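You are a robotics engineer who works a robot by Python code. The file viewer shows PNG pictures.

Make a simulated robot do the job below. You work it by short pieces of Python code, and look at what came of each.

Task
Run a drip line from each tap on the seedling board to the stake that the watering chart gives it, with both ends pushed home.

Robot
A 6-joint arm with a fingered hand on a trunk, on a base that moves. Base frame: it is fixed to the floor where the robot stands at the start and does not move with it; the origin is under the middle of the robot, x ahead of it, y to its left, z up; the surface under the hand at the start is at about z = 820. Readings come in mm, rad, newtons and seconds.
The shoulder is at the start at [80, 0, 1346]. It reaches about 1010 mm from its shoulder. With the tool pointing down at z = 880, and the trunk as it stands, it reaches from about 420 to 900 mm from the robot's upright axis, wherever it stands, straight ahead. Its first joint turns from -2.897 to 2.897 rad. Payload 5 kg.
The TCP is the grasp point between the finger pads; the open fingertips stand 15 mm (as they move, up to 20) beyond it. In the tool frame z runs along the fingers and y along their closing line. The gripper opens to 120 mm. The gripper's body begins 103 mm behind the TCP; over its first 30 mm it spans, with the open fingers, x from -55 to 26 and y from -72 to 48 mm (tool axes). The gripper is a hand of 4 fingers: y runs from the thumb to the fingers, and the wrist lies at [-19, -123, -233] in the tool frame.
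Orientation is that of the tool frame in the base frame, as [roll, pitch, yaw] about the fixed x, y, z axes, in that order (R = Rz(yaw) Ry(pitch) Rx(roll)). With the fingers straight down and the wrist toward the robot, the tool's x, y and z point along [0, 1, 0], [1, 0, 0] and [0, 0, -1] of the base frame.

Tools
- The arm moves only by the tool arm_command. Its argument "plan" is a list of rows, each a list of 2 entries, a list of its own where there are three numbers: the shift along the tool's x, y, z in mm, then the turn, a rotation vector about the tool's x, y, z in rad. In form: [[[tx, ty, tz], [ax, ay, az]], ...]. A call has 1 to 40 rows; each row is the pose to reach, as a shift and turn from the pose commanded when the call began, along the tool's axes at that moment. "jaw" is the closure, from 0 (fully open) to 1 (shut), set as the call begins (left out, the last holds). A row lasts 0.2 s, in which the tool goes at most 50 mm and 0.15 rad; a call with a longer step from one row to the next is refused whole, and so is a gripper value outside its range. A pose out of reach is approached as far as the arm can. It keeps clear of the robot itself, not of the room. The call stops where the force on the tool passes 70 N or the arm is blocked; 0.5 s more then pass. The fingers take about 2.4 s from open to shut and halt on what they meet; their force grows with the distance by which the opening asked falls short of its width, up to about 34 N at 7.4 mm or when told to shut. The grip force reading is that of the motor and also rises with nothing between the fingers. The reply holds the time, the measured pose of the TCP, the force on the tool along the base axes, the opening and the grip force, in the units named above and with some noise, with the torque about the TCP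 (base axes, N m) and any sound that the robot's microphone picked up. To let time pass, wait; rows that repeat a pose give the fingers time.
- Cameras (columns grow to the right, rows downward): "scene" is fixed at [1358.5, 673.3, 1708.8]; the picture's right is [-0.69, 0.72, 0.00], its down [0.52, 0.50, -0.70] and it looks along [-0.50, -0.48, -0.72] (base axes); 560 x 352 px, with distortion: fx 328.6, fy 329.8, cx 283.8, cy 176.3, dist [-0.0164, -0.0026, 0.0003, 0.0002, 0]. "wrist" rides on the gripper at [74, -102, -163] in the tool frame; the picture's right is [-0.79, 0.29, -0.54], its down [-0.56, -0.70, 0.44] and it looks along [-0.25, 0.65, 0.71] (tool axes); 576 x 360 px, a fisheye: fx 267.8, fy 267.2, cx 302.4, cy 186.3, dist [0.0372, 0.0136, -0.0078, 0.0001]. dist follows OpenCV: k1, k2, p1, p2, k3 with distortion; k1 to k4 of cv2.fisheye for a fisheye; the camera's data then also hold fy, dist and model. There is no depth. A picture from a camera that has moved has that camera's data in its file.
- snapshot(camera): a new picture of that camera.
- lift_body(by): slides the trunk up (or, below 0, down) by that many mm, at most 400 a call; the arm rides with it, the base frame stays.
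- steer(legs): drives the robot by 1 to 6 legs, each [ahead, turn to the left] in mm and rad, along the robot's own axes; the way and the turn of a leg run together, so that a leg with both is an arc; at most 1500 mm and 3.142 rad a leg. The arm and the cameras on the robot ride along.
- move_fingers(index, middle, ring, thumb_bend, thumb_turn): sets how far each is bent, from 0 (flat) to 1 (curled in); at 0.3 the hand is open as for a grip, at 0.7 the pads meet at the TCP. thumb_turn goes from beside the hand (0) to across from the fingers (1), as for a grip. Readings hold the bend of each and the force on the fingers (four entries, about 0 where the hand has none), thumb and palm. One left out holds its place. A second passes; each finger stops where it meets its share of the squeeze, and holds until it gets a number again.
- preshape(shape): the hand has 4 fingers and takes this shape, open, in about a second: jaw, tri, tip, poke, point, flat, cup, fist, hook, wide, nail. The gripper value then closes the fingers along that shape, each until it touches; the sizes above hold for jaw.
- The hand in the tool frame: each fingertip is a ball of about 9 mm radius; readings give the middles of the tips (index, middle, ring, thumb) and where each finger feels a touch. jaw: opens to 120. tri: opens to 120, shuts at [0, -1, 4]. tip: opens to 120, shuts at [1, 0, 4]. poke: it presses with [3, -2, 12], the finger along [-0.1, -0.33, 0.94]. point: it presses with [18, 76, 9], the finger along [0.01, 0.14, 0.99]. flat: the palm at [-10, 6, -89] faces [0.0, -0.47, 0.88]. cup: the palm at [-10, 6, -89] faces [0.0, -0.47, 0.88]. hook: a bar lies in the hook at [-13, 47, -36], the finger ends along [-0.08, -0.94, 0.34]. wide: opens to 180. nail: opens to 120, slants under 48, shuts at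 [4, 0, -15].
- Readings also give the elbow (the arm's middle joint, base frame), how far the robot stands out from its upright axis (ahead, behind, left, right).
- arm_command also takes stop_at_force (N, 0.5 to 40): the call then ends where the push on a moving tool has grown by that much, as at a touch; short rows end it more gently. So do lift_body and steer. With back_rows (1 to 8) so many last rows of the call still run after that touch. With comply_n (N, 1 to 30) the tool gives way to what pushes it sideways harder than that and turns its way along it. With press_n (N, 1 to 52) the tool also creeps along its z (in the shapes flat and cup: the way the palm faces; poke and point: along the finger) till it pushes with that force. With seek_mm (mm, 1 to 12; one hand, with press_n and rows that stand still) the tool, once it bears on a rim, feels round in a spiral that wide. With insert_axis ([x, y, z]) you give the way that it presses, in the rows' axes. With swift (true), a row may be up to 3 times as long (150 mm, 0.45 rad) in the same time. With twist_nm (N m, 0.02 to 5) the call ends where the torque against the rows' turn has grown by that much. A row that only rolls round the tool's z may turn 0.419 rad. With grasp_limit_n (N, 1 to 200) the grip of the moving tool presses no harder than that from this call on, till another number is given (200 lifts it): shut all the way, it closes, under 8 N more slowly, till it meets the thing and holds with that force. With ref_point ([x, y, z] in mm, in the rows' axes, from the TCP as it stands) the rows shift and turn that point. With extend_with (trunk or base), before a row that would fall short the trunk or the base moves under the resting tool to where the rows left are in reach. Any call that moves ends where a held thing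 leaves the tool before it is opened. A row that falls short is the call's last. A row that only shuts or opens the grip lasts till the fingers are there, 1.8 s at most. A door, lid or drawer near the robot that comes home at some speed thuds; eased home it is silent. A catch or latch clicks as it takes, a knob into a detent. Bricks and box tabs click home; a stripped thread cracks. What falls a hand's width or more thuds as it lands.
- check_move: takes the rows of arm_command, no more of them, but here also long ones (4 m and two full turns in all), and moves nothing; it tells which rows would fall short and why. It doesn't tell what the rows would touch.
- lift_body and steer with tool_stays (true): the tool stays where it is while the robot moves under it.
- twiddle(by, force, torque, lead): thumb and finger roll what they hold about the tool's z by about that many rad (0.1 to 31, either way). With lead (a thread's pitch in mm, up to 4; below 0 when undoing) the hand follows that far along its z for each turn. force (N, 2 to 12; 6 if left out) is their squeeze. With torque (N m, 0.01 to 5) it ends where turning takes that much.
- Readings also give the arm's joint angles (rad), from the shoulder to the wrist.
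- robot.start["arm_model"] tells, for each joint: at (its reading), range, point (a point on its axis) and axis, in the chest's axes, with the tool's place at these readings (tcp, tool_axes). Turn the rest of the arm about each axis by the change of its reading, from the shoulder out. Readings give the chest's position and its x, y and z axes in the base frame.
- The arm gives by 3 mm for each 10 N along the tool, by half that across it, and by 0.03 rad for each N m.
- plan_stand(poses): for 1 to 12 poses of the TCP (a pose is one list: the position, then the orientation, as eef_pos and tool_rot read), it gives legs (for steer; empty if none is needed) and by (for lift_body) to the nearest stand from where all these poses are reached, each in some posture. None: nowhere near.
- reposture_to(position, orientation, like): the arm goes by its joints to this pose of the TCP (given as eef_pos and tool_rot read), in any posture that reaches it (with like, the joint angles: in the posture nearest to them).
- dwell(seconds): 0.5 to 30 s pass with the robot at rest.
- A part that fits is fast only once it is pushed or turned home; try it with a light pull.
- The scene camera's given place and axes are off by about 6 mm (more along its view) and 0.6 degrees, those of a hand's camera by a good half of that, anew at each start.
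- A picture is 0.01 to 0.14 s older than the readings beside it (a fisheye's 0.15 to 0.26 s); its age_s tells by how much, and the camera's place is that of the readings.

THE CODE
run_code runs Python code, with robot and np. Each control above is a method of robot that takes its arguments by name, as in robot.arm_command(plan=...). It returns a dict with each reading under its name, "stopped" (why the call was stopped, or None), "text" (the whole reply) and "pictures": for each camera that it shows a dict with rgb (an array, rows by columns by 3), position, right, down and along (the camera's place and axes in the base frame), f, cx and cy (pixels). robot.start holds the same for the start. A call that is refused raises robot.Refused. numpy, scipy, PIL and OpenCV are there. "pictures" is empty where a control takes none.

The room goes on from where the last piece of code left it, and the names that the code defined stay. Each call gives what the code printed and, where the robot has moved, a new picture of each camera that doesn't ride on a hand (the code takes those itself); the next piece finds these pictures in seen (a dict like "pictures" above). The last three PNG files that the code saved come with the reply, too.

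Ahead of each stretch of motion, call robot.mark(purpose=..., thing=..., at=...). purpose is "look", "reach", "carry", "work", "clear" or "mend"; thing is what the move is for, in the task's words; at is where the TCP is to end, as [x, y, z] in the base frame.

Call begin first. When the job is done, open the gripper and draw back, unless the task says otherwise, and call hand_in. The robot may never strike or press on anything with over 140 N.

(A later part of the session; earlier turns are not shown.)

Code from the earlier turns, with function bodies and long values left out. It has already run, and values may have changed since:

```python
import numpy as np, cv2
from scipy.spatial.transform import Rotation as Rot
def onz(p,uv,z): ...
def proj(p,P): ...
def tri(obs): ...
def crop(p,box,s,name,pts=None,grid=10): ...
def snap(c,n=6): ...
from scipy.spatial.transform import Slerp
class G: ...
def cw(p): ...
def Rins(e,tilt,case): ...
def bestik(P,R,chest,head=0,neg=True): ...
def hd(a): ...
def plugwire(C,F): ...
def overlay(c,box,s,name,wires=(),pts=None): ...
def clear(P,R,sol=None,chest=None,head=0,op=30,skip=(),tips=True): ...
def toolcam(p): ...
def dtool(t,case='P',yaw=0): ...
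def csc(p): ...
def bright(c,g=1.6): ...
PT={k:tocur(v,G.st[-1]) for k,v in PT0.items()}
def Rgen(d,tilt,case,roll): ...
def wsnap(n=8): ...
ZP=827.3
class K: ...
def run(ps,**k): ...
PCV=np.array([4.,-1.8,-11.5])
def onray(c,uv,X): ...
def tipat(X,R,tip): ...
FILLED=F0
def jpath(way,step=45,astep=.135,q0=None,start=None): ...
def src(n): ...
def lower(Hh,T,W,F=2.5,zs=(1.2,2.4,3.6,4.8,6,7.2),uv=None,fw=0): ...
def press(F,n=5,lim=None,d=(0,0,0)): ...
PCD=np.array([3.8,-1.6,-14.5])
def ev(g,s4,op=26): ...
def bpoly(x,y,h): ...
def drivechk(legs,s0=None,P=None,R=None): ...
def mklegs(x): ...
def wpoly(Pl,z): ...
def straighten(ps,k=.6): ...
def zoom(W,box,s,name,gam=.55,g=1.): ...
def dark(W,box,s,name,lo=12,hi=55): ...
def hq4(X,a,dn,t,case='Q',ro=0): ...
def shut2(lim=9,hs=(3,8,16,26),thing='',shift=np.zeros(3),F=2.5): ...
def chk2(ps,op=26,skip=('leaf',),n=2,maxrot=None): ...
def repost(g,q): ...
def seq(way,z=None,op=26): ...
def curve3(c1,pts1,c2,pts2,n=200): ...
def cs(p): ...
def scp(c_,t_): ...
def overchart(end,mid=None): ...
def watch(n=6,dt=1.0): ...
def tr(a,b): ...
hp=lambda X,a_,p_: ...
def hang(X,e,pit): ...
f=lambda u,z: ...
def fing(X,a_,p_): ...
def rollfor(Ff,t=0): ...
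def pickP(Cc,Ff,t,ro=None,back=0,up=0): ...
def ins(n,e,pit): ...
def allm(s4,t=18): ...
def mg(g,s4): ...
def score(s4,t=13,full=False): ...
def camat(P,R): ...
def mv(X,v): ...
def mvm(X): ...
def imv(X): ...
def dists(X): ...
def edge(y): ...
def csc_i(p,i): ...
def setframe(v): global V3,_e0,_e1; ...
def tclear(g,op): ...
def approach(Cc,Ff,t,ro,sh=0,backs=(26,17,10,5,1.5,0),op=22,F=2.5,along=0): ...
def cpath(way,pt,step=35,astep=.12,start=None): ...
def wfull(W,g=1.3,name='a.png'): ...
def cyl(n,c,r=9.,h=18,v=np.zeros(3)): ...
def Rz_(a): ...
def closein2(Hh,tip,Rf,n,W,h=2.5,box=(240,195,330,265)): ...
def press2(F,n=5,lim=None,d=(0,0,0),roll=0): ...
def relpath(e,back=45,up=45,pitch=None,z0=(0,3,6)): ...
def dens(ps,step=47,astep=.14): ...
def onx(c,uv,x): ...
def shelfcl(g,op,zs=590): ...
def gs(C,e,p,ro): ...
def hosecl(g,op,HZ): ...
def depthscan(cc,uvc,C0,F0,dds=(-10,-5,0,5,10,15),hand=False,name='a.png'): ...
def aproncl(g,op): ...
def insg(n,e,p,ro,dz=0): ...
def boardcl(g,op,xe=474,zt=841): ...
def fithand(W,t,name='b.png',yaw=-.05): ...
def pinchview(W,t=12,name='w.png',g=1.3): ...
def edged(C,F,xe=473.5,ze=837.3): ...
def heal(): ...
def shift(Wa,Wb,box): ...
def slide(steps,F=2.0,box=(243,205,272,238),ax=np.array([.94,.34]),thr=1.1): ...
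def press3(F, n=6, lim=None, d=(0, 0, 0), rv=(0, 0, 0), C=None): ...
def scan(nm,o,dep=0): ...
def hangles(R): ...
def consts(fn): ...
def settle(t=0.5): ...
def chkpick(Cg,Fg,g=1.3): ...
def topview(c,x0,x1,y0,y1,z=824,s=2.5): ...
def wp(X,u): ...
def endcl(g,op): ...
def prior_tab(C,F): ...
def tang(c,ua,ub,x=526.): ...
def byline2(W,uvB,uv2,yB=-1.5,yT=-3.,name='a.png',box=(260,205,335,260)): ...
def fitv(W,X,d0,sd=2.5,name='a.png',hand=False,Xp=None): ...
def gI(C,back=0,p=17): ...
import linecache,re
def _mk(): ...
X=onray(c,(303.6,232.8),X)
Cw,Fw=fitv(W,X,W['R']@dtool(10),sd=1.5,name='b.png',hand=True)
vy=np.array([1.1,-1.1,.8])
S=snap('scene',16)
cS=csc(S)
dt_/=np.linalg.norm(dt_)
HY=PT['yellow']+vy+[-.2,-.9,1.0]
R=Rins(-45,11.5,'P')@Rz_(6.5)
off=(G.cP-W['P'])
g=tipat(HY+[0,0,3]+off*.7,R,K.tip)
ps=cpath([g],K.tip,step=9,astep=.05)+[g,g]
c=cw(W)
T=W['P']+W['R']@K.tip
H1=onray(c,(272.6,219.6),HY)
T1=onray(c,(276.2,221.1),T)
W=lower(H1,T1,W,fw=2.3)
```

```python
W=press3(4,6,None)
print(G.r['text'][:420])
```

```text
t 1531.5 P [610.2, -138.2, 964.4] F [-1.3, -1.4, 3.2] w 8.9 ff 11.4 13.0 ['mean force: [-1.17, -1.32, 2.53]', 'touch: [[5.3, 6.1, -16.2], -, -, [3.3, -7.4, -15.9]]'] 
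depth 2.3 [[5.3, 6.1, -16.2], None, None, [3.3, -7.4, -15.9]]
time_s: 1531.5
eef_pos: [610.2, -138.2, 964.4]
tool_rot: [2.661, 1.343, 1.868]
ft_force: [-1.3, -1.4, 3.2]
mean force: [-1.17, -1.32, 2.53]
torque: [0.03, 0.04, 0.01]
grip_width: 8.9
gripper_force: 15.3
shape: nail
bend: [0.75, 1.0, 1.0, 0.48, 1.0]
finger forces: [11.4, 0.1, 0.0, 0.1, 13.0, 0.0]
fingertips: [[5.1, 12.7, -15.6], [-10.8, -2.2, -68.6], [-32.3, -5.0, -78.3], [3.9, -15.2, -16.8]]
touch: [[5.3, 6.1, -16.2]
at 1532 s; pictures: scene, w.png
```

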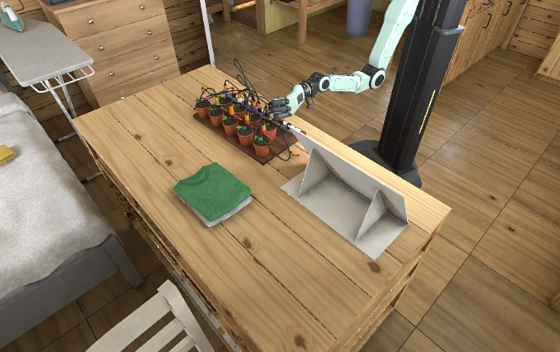

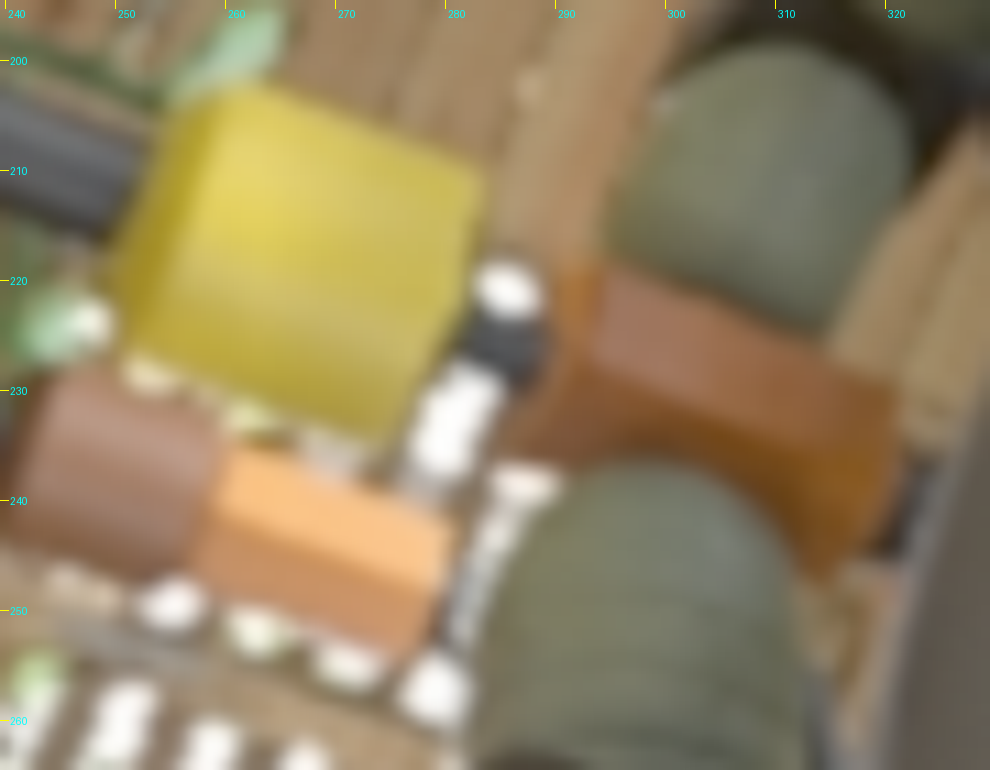

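```python
W=press3(9,6,18,d=(-0.9,-0.8,0))
print(G.r['text'][:520])
```

```text
t 1533.0 P [610.2, -137.1, 961.3] F [0.6, 0.1, 7.8] w 8.6 ff 14.1 14.7 ['mean force: [0.39, -0.89, 7.38]', 'touch: [[4.8, 6.0, -15.5], -, -, [4.2, -7.8, -15.7]]'] 
depth 5.7 [[4.8, 6.0, -15.5], None, None, [4.2, -7.8, -15.7]]
time_s: 1533.0
eef_pos: [610.2, -137.1, 961.3]
tool_rot: [2.636, 1.344, 1.846]
ft_force: [0.6, 0.1, 7.8]
mean force: [0.39, -0.89, 7.38]
torque: [0.08, 0.1, 0.0]
grip_width: 8.6
gripper_force: 18.4
shape: nail
bend: [0.75, 1.0, 1.0, 0.48, 1.0]
finger forces: [14.1, 0.0, 0.1, 0.0, 14.7, 0.0]
fingertips: [[4.9, 12.3, -16.1], [-10.8, -2.2, -68.6], [-32.3, -5.0, -78.3], [3.5, -14.7, -16.7]]
touch: [[4.8, 6.0, -15.5], -, -, [4.2, -7.8, -15.7]]
joint angles: [-0.225, 0.246, 0.0, 1.669, 0.133, -0.442, -1.487]
elbow: [34.4
at 1533 s; pictures: scene, w.png
```

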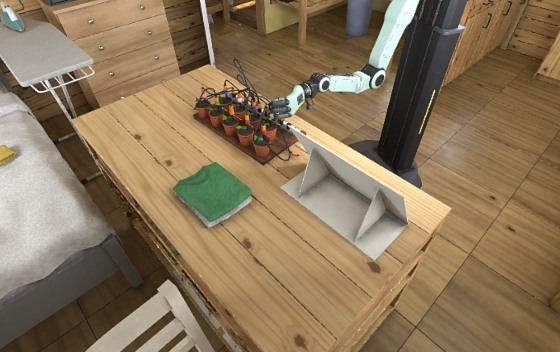

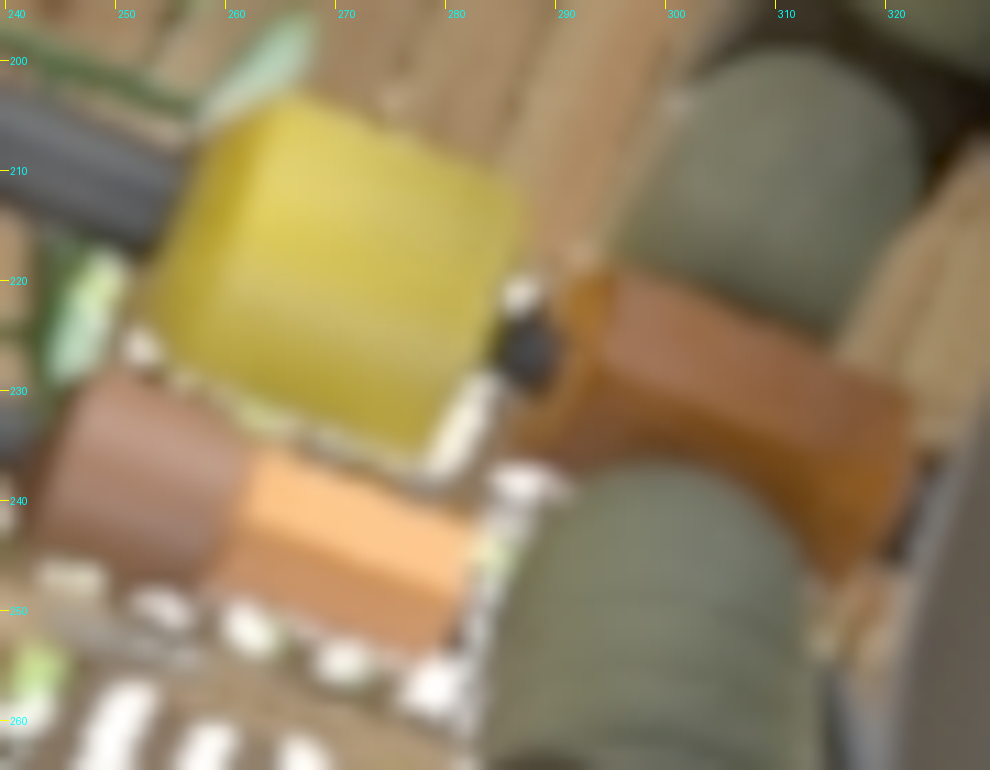

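```python
W=press3(18,7,19,d=(0,-0.3,0))
print(G.r['text'][:520])
```

```text
t 1534.5 P [608.6, -137.8, 954.6] F [-0.8, -0.9, 14.9] w 8.6 ff 14.8 15.7 ['mean force: [-0.85, -0.12, 13.54]', 'touch: [[3.9, 5.7, -15.4], -, -, [3.2, -7.1, -16.9]]', 'heard: snap'] 
depth 12.0 [[3.9, 5.7, -15.4], None, None, [3.2, -7.1, -16.9]]
time_s: 1534.5
eef_pos: [608.6, -137.8, 954.6]
tool_rot: [2.621, 1.344, 1.828]
ft_force: [-0.8, -0.9, 14.9]
mean force: [-0.85, -0.12, 13.54]
torque: [0.15, 0.19, 0.03]
grip_width: 8.6
gripper_force: 19.4
shape: nail
bend: [0.74, 1.0, 1.0, 0.48, 1.0]
finger forces: [14.8, 0.1, 0.1, 0.0, 15.7, 0.0]
fingertips: [[4.7, 12.5, -14.9], [-10.8, -2.2, -68.6], [-32.3, -5.0, -78.3], [1.8, -14.2, -18.7]]
touch: [[3.9, 5.7, -15.4], -, -, [3.2, -7.1, -16.9]]
joint angles: [-0.225, 0.243, 0.0, 1.649, 0.141, -0.415, -1.494]
elbow
at 1535 s; pictures: scene, w.png
```

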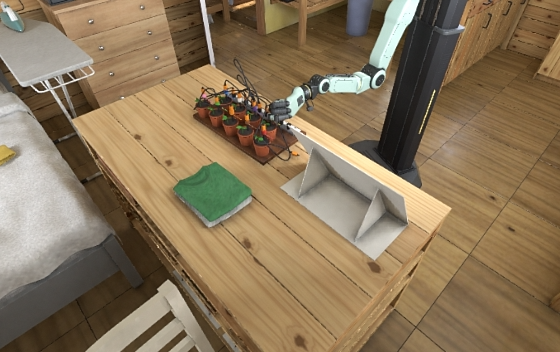

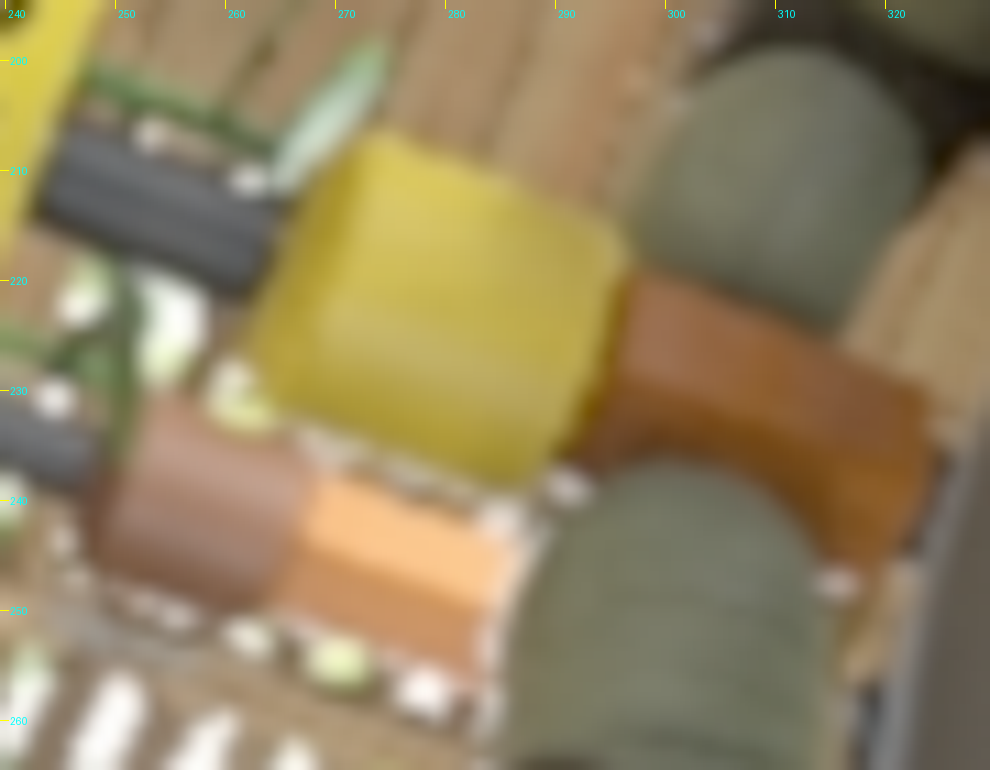

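```python
FILLED.add('yellow')
S=snap('scene',20);cS=csc(S);crop(bright(cS,1.1),(245,85,325,175),11,'a.png')
W=wsnap(10);wfull(W,1.3,'b.png')
for uv in [(293.7,153),(298.6,154.8),(289.6,151.2)]: print(onz(cS,uv,826.5).round(1))
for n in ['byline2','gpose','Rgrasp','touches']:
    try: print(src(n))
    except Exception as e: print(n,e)
```

```text
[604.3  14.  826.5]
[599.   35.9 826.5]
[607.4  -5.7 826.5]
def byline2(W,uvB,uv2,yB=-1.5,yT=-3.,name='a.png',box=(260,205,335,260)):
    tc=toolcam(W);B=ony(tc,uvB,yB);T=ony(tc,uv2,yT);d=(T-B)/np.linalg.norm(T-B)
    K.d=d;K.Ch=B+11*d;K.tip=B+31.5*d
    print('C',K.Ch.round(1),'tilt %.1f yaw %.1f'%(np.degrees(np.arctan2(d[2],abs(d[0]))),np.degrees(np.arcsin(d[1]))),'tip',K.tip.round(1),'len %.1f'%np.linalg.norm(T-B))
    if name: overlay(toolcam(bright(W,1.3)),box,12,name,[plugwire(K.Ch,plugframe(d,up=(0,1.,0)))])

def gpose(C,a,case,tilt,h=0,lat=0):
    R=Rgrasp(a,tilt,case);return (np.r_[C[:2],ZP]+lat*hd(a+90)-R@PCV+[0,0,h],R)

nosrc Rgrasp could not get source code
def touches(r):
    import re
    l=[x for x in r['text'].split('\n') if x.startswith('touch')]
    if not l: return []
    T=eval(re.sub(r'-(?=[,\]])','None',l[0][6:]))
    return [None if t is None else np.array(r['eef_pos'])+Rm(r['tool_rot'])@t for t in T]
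at 1535 s; pictures: a.png, b.png
```

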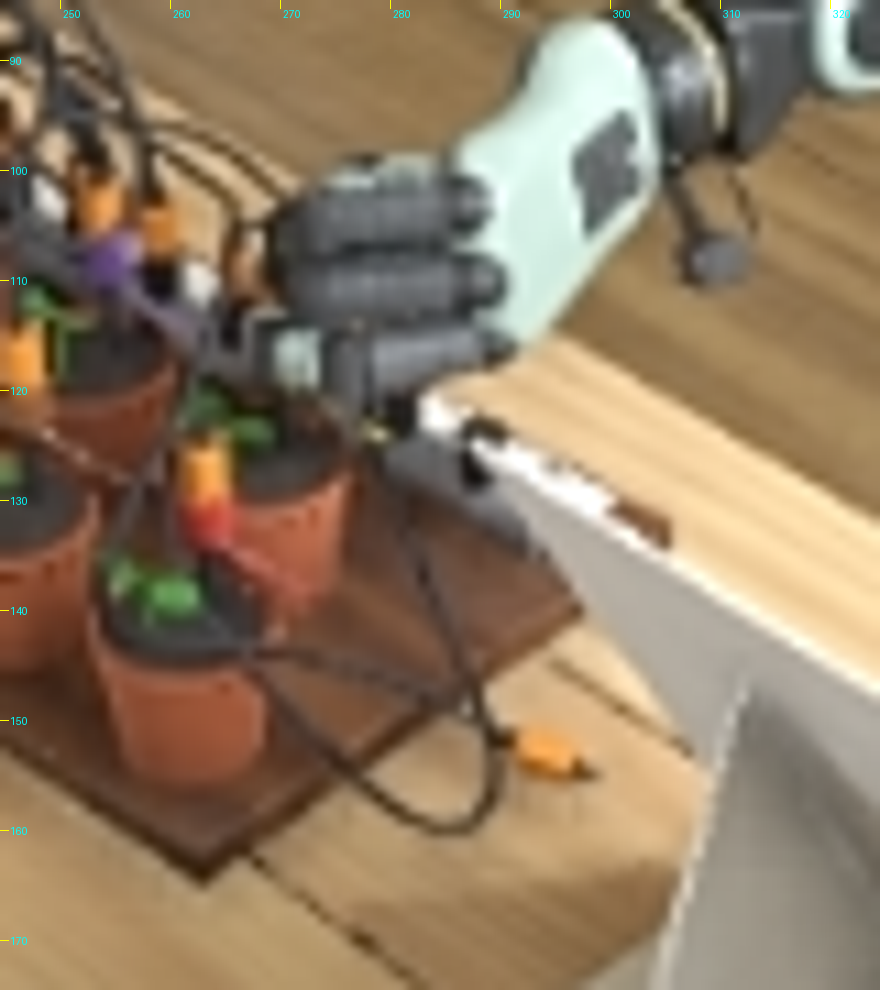

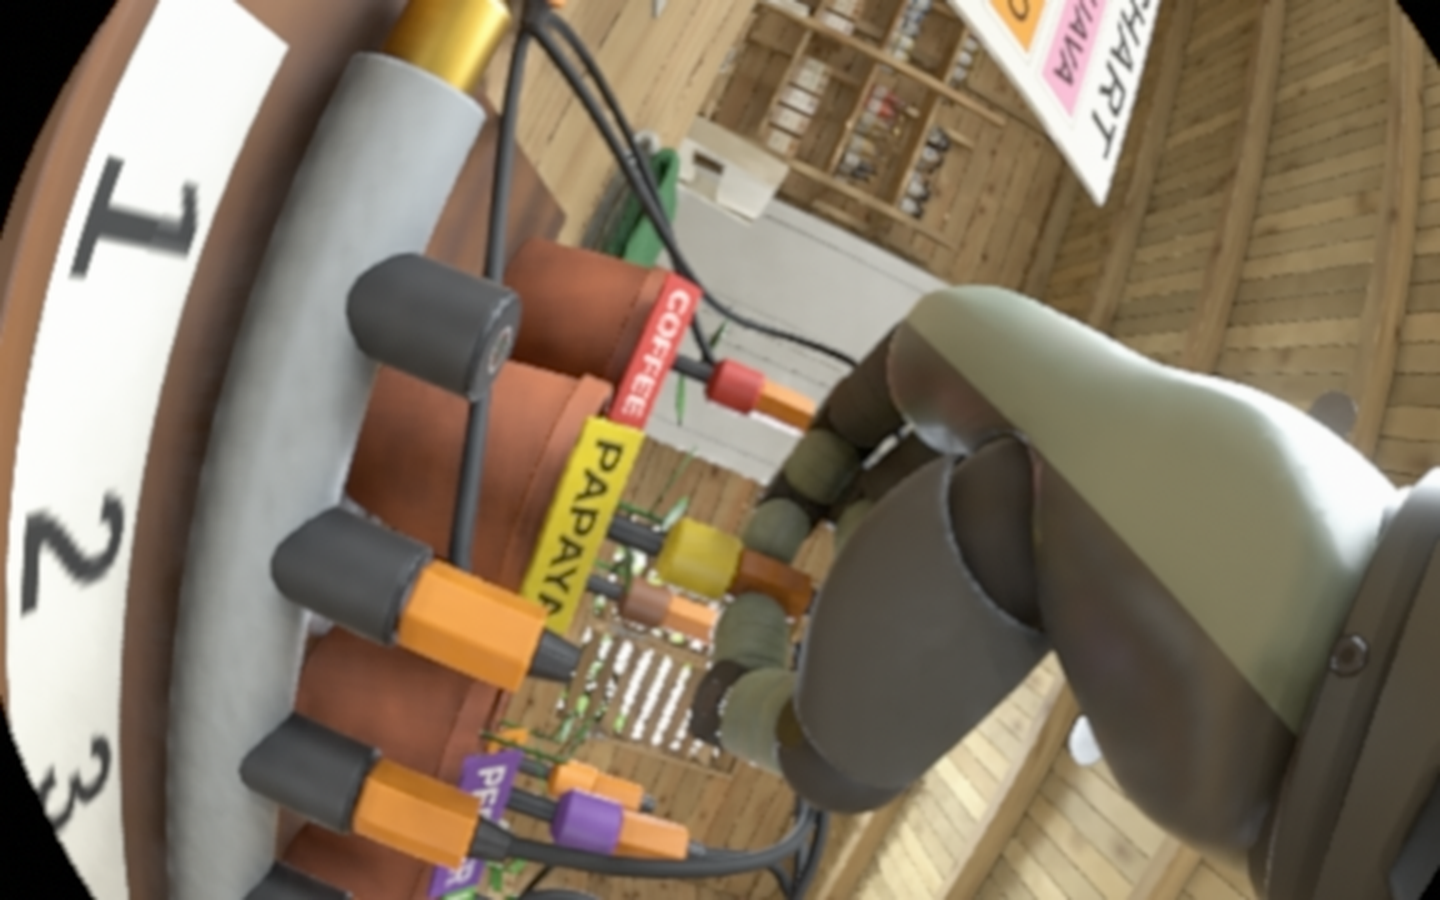

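```python
c=cw(W)
def matchcurve(cA,ptsA,cB,ptsB):
    # for each point of A find the nearest-ray point on the polyline of B
    B=np.array(ptsB,float);t=np.r_[0,np.cumsum(np.linalg.norm(np.diff(B,axis=0),axis=1))];u=np.linspace(0,t[-1],150);Bd=np.c_[np.interp(u,t,B[:,0]),np.interp(u,t,B[:,1])];out=[]
    for a in ptsA:
        o=[tri([(cA,a),(cB,b)]) for b in Bd];e=[np.abs(x[1]).sum() for x in o];i=int(np.argmin(e));out.append(o[i][0]);print(np.round(a,0),Bd[i].round(1),o[i][0].round(0),round(e[i],1))
    return np.array(out)
wH=np.array([(855,360),(790,337),(735,317),(695,285),(660,215),(610,135),(560,58),(535,28)])/2.5
sH=[(266,108),(261,119),(257,129),(254,135),(253,139),(256,142),(262,143.5),(270,143.5),(278,145.5),(285,148.5),(289.5,151.2)]
HH=matchcurve(c,wH,cS,sH)
print('I');wI=np.array([(712,360),(690,300),(640,175),(600,90),(560,30)])/2.5
sI=[(261,133),(263,140),(268,147),(274,154),(280,158.5),(285,160),(288.5,158),(289.7,153)]
HI=matchcurve(c,wI,cS,sI)
wI2=np.array([(460,560),(478,420),(495,270),(508,120),(522,40)])/2.5
sI2=[(277,124),(280,128),(283,137),(287,146),(289.5,152),(289,157)]
HI2=matchcurve(c,wI2,cS,sI2)
print(tri([(c,(216,1.5)),(cS,(291.5,152))]))
```

```text
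[342. 144.] [256.2 130.5] [747. -42. 992.] 0.0
[316. 135.] [253.5 139.5] [762. -44. 960.] 0.1
[294. 127.] [257.8 142.5] [738. -48. 928.] 0.3
[278. 114.] [264.6 143.5] [707. -46. 906.] 0.3
[264.  86.] [274.7 144.7] [667. -31. 884.] 0.5
[244.  54.] [282.1 147.3] [639. -18. 860.] 0.6
[224.  23.] [287.4 149.9] [619.  -7. 840.] 0.4
[214.  11.] [289.5 151.2] [611.  -3. 831.] 0.4
I
[285. 144.] [261.7 135.4] [695. -72. 924.] 0.2
[276. 120.] [264.5 142. ] [701. -53. 906.] 0.4
[256.  70.] [273.3 153.1] [693. -14. 867.] 0.0
[240.  36.] [280.5 158.6] [676.   8. 840.] 0.3
[224.  12.] [286.1 159.4] [651.  15. 824.] 0.3
[184. 224.] [277. 124.] [ 554. -130.  879.] 17.2
[191. 168.] [279.  126.7] [ 563. -106.  875.] 0.7
[198. 108.] [281.9 133.8] [578. -76. 862.] 0.4
[203.  48.] [285.9 143.6] [596. -37. 843.] 0.0
[209.  16.] [288.7 150.2] [608.  -9. 830.] 0.2
(array([608.44,   4.57, 829.34]), [array([ 0.13, -1.16]), array([-0.2 , -0.07])])
at 1535 s; pictures: none, as the robot has not moved
```

```python
C1=np.array([605,14,828.]);d1=hd(101)
HZ=np.r_[[[597,-124,975],[600,-122,1010],[625,-110,1040],[670,-85,1048],[715,-58,1028]],HH]
def densify(A,s=4):
    A=np.array(A,float);t=np.r_[0,np.cumsum(np.linalg.norm(np.diff(A,axis=0),axis=1))];u=np.arange(0,t[-1],s);return np.c_[[np.interp(u,t,A[:,i]) for i in range(3)]].T
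HZd=densify(HZ);HId=densify(np.r_[HI,[[625,8,824]],HI2[:0:-1]])
for t in (0,-10,-20,-30):
    R=Rgen(d1,t,'P',0)
    for h in (50,20,0):
        g=(C1+[0,0,h]-R@PCD,R);s=bestik(*g,G.chest,G.head)
        print(t,h,seq([g]),'H',hosecl(g,20,HZd[:-6]),'I',hosecl(g,20,HId),clear(*g,s,G.chest,G.head,20,skip=('leaf',))[:3])
```

```text
0 50 [(0.69, -1.3, -0.3, 22)] H 17.8 I 38.1 [(22.0, 'labels', 'hand'), (29.9, 'pots', 'hand'), (39.7, 'red', 'hand')]
0 20 [(0.76, -1.2, -0.3, 20)] H -3.8 I 14.0 [(20.2, 'labels', 'hand'), (26.7, 'pots', 'hand'), (30.9, 'board', 'hand')]
0 0 [(0.81, -1.2, -0.3, 15)] H -8.6 I -1.6 [(15.2, 'board', 'hand'), (15.4, 'labels', 'hand'), (15.8, 'table', 'hand')]
-10 50 [(0.71, -1.3, -0.3, 29)] H 26.0 I 42.6 [(29.0, 'labels', 'hand'), (37.4, 'pots', 'hand'), (42.0, 'board', 'hand')]
-10 20 [(0.78, -1.2, -0.3, 26)] H 4.6 I 14.1 [(26.8, 'labels', 'hand'), (32.1, 'pots', 'hand'), (32.3, 'board', 'hand')]
-10 0 [(0.83, -1.2, -0.3, 23)] H -5.8 I -1.6 [(15.9, 'table', 'hand'), (23.7, 'board', 'hand'), (29.5, 'labels', 'hand')]
-20 50 [(0.74, -1.3, -0.3, 35)] H 29.2 I 42.7 [(35.3, 'chart', 'hand'), (36.9, 'labels', 'hand'), (43.0, 'board', 'hand')]
-20 20 [(0.82, -1.2, -0.3, 29)] H 13.2 I 14.2 [(29.4, 'chart', 'hand'), (33.1, 'labels', 'hand'), (33.6, 'board', 'hand')]
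-20 0 [(0.81, -1.1, -0.3, 27)] H 2.4 I -1.6 [(15.4, 'table', 'hand'), (27.6, 'chart', 'hand'), (28.5, 'board', 'hand')]
-30 50 [(0.79, -1.2, -0.3, 24)] H 29.3 I 42.9 [(24.0, 'chart', 'hand'), (43.8, 'board', 'hand'), (45.3, 'labels', 'hand')]
-30 20 [(0.8, -1.1, -0.2, 16)] H 18.2 I 14.3 [(16.5, 'chart', 'hand'), (34.3, 'table', 'hand'), (34.5, 'board', 'hand')]
-30 0 [(0.79, -1.1, -0.2, 14)] H 10.8 I -1.5 [(14.1, 'chart', 'hand'), (14.3, 'table', 'hand'), (30.0, 'board', 'hand')]
at 1535 s; pictures: none, as the robot has not moved
```

```python
rel=relpath(-45,back=48,up=32)
R1=Rgen(d1,-15,'P',0);gp=(C1+[0,0,58]-R1@PCD,R1)
sl_=Slerp([0,1],Rot.from_matrix([rel[-1][1],R1]))
Rm_=sl_(.55).as_matrix();wm=(np.array([560,-25,960.])-Rm_@PCD,Rm_)
pa=dens(rel)
pb=jpath([wm,gp],start=pa[-1],step=38,astep=.125)
ps=pa+pb;ok=chk2(ps,22,n=4)
print([(p[0]+p[1]@PCD).round(0).tolist() for p in ps[::2]])
print([hosecl(p,22,HZd[8:]) for p in ps]);print([hosecl(p,22,HId) for p in ps])
```

```text
turn 1.26 net 1.21 way 272 q7 -1.49..-0.29
rows 19 marg 0.45 maxdq 0.11 [(1.1, 'yellow', 'hand', 0), (33.3, 't2', 'hand', 0), (34.9, 'labels', 'hand', 0), (42.8, 'chart', 'hand', 18)] ok
[[599.0, -129.0, 954.0], [599.0, -129.0, 960.0], [582.0, -112.0, 972.0], [566.0, -87.0, 978.0], [562.0, -61.0, 952.0], [556.0, -39.0, 944.0], [561.0, -25.0, 962.0], [580.0, -12.0, 951.0], [598.0, 5.0, 907.0], [605.0, 14.0, 886.0]]
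[9.2, 8.3, 7.8, 14.5, 28.8, 37.8, 47.0, 63.3, 71.5, 79.1, 85.1, 88.0, 84.2, 78.1, 80.0, 67.0, 47.4, 37.1, 34.0]
[73.0, 74.3, 75.7, 81.3, 86.5, 99.2, 91.3, 79.4, 73.7, 74.0, 78.9, 87.7, 99.6, 102.4, 93.2, 79.2, 64.0, 53.6, 49.4]
at 1535 s; pictures: scene
```

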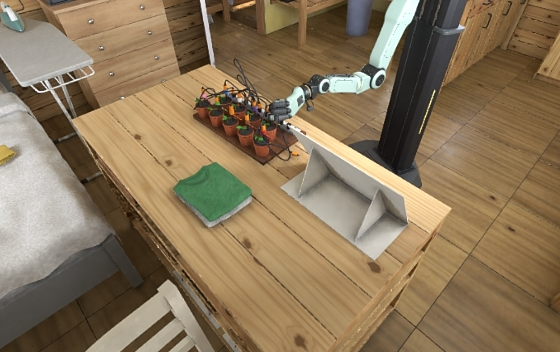

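```python
Rm_=sl_(.5).as_matrix();wm=(np.array([560,-35,965.])-Rm_@PCD,Rm_)
pb=cpath([wm,gp],PCD,step=35,astep=.115,start=pa[-1]);ps=pa+pb;assert chk2(ps,22,n=4)
print([(p[0]+p[1]@PCD).round(0).tolist() for p in pb]);print(min(hosecl(p,22,HZd[8:]) for p in pb))
robot.mark(purpose='clear',thing='plug in the yellow stake',at=[float(x) for x in pa[-1][0].round(0)])
r=run(pa,jaw=1-22/120)
robot.mark(purpose='reach',thing='other plug of the last drip line',at=[float(x) for x in (C1-R1@PCD).round(0)])
k=len(pb)-5
r=run(dens(pb[:k])+[pb[k-1]]*2);Wa=wsnap(10);wfull(Wa,1.2,'a.png')
r=run(dens(pb[k:])+[pb[-1]]*2);Wb=wsnap(12);wfull(Wb,1.2,'b.png')
```

```text
turn 1.21 net 1.21 way 242 q7 -1.49..-0.29
rows 19 marg 0.45 maxdq 0.14 [(1.1, 'yellow', 'hand', 0), (33.3, 't2', 'hand', 0), (34.9, 'labels', 'hand', 0), (42.8, 'chart', 'hand', 18)] ok
[[563.0, -89.0, 985.0], [561.0, -79.0, 984.0], [558.0, -68.0, 982.0], [557.0, -57.0, 979.0], [557.0, -47.0, 974.0], [559.0, -37.0, 967.0], [563.0, -28.0, 958.0], [569.0, -19.0, 946.0], [577.0, -11.0, 933.0], [586.0, -2.0, 918.0], [595.0, 6.0, 902.0], [602.0, 12.0, 891.0], [605.0, 14.0, 886.0]]
34.0
resync [-1.7 -0.7 -4.7]
t 1536.2 P [574.6, -105.2, 982.4] F [1.1, -0.1, 0.0] w 23.0 ff 0.0 0.0 [] 
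t 1538.6 P [578.1, -28.5, 938.0] F [-0.2, 0.1, -0.3] w 23.2 ff 0.0 0.0 ['mean force: [-0.15, 0.23, -0.41]'] 
t 1540.0 P [609.2, 7.3, 872.8] F [0.9, -0.2, 0.4] w 23.2 ff 0.1 0.0 ['mean force: [0.4, 0.01, -0.23]']
at 1540 s; pictures: scene, a.png, b.png
```

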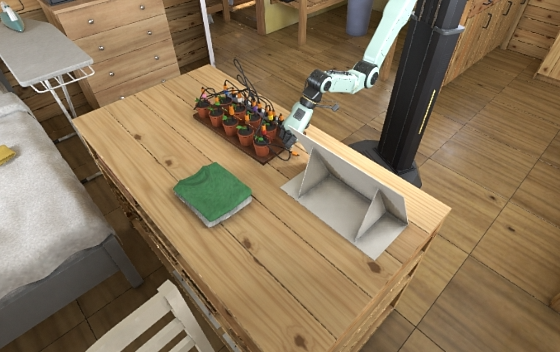

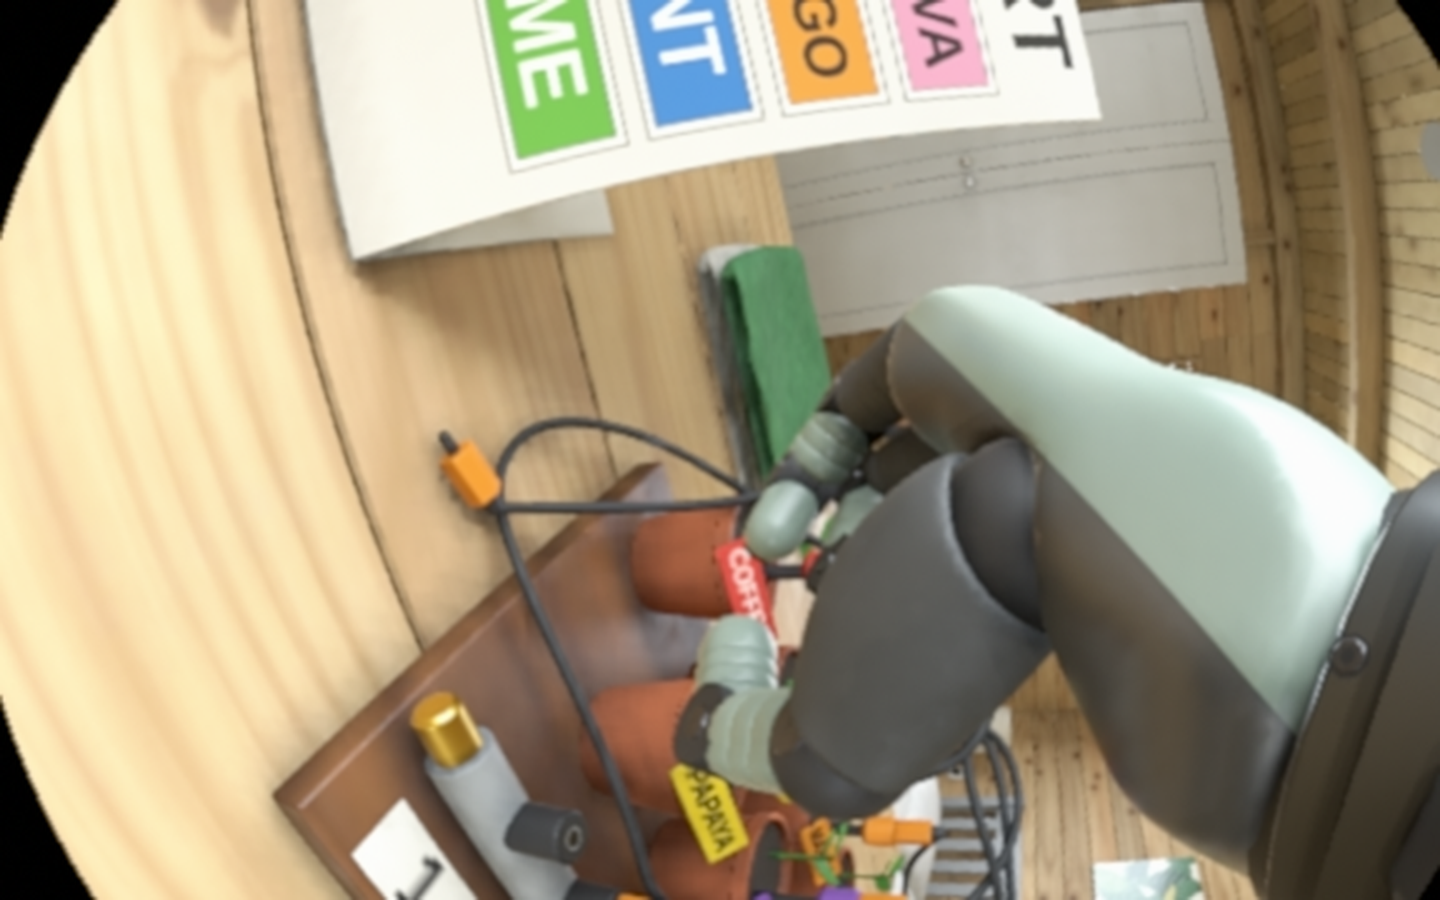

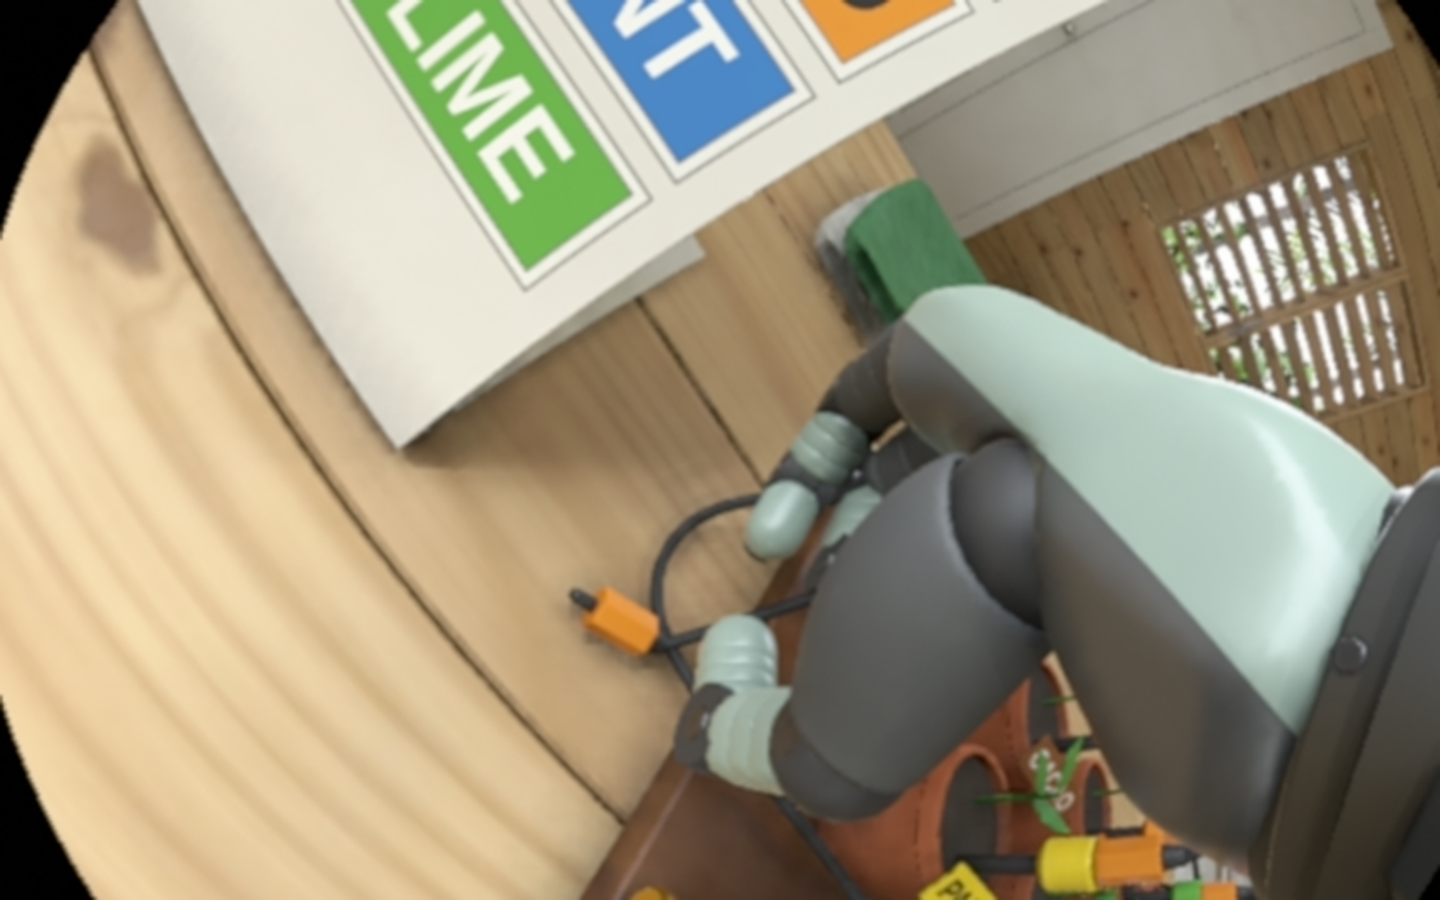

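```python
ca,cb=cw(Wa),cw(Wb)
crop(bright(Wa,1.5),(165,160,235,230),14,'a.png');crop(bright(Wb,1.7),(220,205,300,280),12,'b.png')
print(tri([(ca,(188.5,189.5)),(cb,(248.8,248.5))]))
print('tip',tri([(ca,(177.5,174)),(cb,(229.5,237.5))]))
```

```text
(array([606.  ,  14.86, 825.15]), [array([0., 0.]), array([-0.01, -0.  ])])
tip (array([599.51,  34.02, 824.84]), [array([-0.3 , -0.25]), array([0.43, 0.17])])
at 1540 s; pictures: a.png, b.png
```

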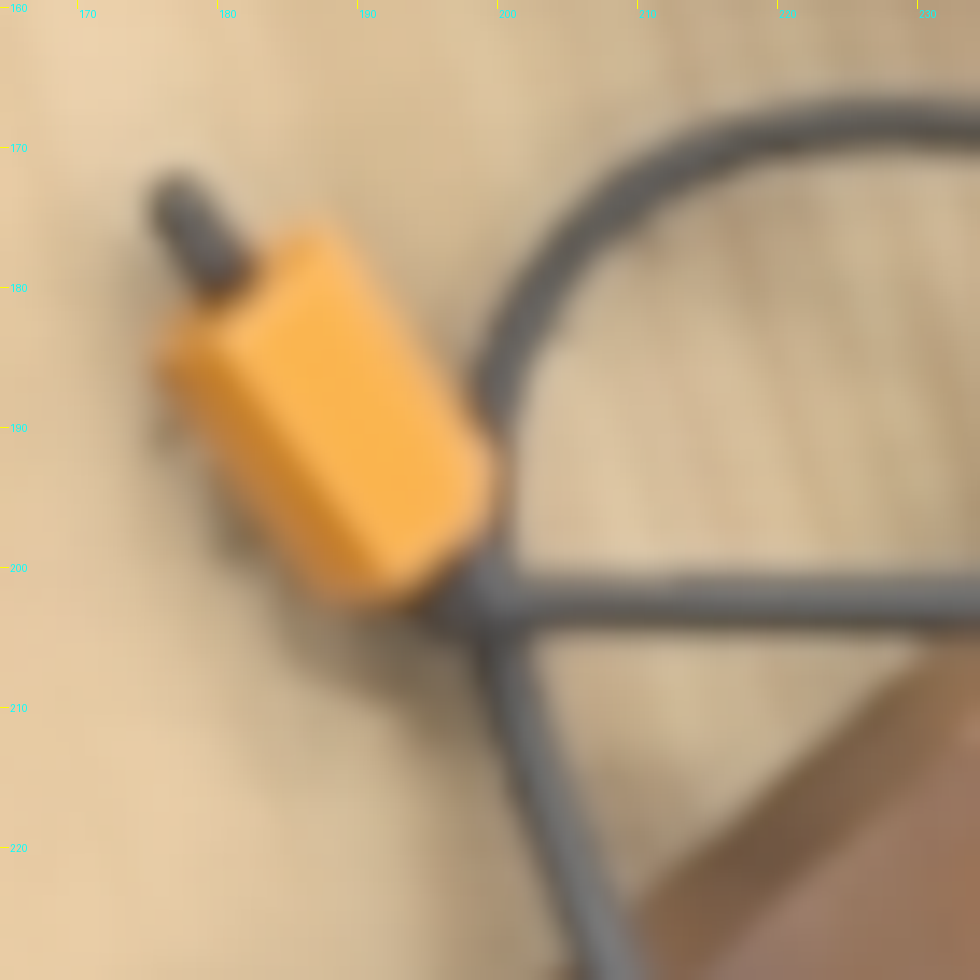

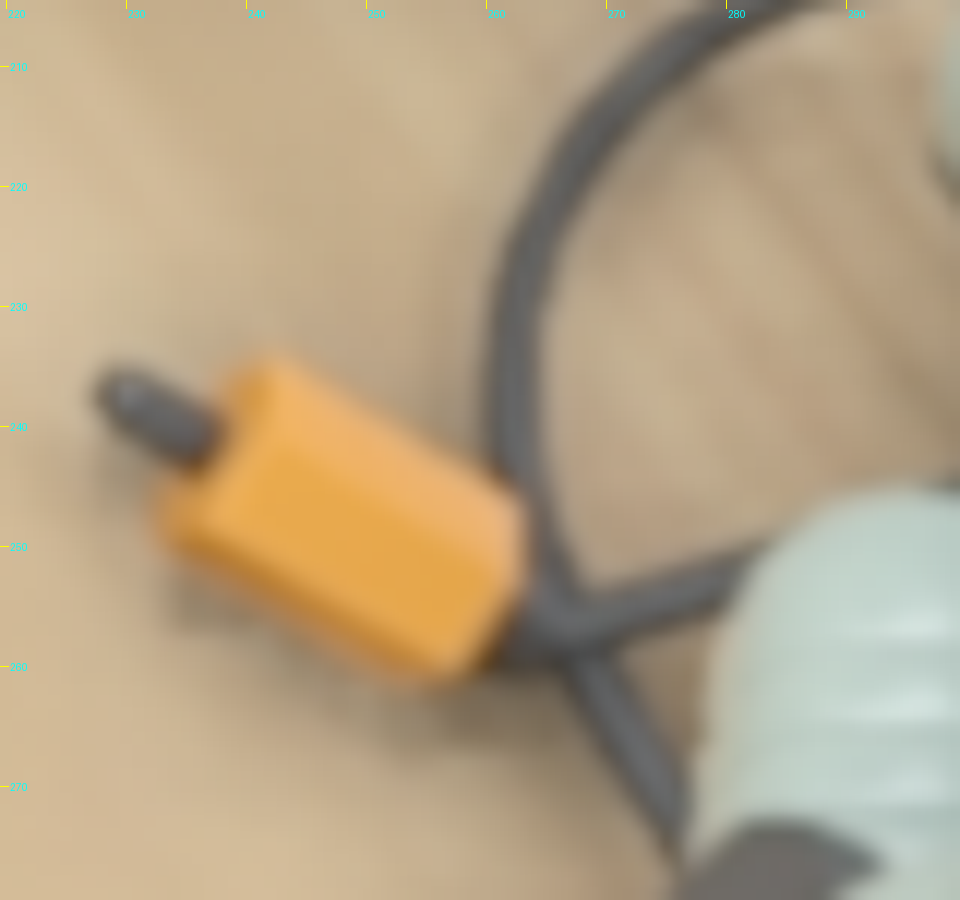

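```python
bI=[(280,279),(272,265),(266,254),(262.5,242),(262,232),(264,222),(270,213),(277,208),(284,204.5),(300,199)]
aI=[(222,255),(208.5,229),(200,205),(199,196),(200,187),(203,179),(209,173),(217,169.5),(228,168.3),(240,170),(260,177),(280,187)]
HI3=matchcurve(cb,bI,ca,aI)
print('H');HH3=matchcurve(cb,[(266,257),(274,255),(283,252),(315,242)],ca,[(198,202),(210,202.5),(235,202.5),(270,202),(298,200)])
Cp,Fp=fitv(Wb,onz(cb,(248.8,248.5),826.3),hd(108.7),sd=1.2,name='b.png');print(rollfor(Fp),np.degrees(np.arctan2(Fp[1,0],Fp[0,0])))
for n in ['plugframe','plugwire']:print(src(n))
print(ZP,PCV)
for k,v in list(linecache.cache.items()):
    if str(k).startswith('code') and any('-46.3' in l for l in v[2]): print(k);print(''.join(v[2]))
```

```text
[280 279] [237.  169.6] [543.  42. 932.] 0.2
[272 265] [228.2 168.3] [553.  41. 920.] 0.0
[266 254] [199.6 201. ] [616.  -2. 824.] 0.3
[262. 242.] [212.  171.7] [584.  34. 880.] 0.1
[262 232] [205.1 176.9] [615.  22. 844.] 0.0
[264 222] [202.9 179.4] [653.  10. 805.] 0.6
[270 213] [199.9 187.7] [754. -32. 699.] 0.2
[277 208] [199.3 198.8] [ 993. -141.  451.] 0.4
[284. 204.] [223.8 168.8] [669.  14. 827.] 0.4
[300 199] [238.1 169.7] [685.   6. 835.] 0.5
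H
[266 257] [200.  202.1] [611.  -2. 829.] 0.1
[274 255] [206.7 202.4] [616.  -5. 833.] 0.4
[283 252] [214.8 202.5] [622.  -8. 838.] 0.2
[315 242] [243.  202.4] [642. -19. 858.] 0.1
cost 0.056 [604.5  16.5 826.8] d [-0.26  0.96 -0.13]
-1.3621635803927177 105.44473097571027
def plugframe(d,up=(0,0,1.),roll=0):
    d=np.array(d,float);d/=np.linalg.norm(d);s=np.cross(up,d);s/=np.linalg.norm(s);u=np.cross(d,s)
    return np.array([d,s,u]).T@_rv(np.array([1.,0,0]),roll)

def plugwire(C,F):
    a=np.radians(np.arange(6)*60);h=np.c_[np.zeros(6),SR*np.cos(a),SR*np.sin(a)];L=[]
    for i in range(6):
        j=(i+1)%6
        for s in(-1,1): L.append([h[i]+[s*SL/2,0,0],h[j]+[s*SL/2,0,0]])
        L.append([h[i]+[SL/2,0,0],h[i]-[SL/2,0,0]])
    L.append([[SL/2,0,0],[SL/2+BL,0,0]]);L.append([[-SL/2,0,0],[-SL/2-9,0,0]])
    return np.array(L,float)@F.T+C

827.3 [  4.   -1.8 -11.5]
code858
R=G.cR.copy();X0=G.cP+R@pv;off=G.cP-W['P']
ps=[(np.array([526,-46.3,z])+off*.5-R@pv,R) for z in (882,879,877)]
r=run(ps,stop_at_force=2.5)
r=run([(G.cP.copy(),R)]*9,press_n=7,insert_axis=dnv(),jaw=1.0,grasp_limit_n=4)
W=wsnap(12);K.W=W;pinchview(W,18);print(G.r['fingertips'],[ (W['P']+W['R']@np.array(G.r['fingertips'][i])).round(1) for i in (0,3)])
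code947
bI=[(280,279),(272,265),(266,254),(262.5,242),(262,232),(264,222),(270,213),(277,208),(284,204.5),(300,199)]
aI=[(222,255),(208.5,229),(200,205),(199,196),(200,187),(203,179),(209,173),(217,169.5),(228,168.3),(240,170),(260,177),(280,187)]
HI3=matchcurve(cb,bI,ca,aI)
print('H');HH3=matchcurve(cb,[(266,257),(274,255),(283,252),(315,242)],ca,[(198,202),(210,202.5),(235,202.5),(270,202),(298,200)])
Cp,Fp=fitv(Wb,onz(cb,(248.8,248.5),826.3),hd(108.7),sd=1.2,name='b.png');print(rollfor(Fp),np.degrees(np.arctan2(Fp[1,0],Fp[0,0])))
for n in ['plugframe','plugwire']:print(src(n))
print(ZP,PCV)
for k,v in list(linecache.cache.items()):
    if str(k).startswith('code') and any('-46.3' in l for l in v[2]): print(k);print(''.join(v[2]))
at 1540 s; pictures: b.png
```

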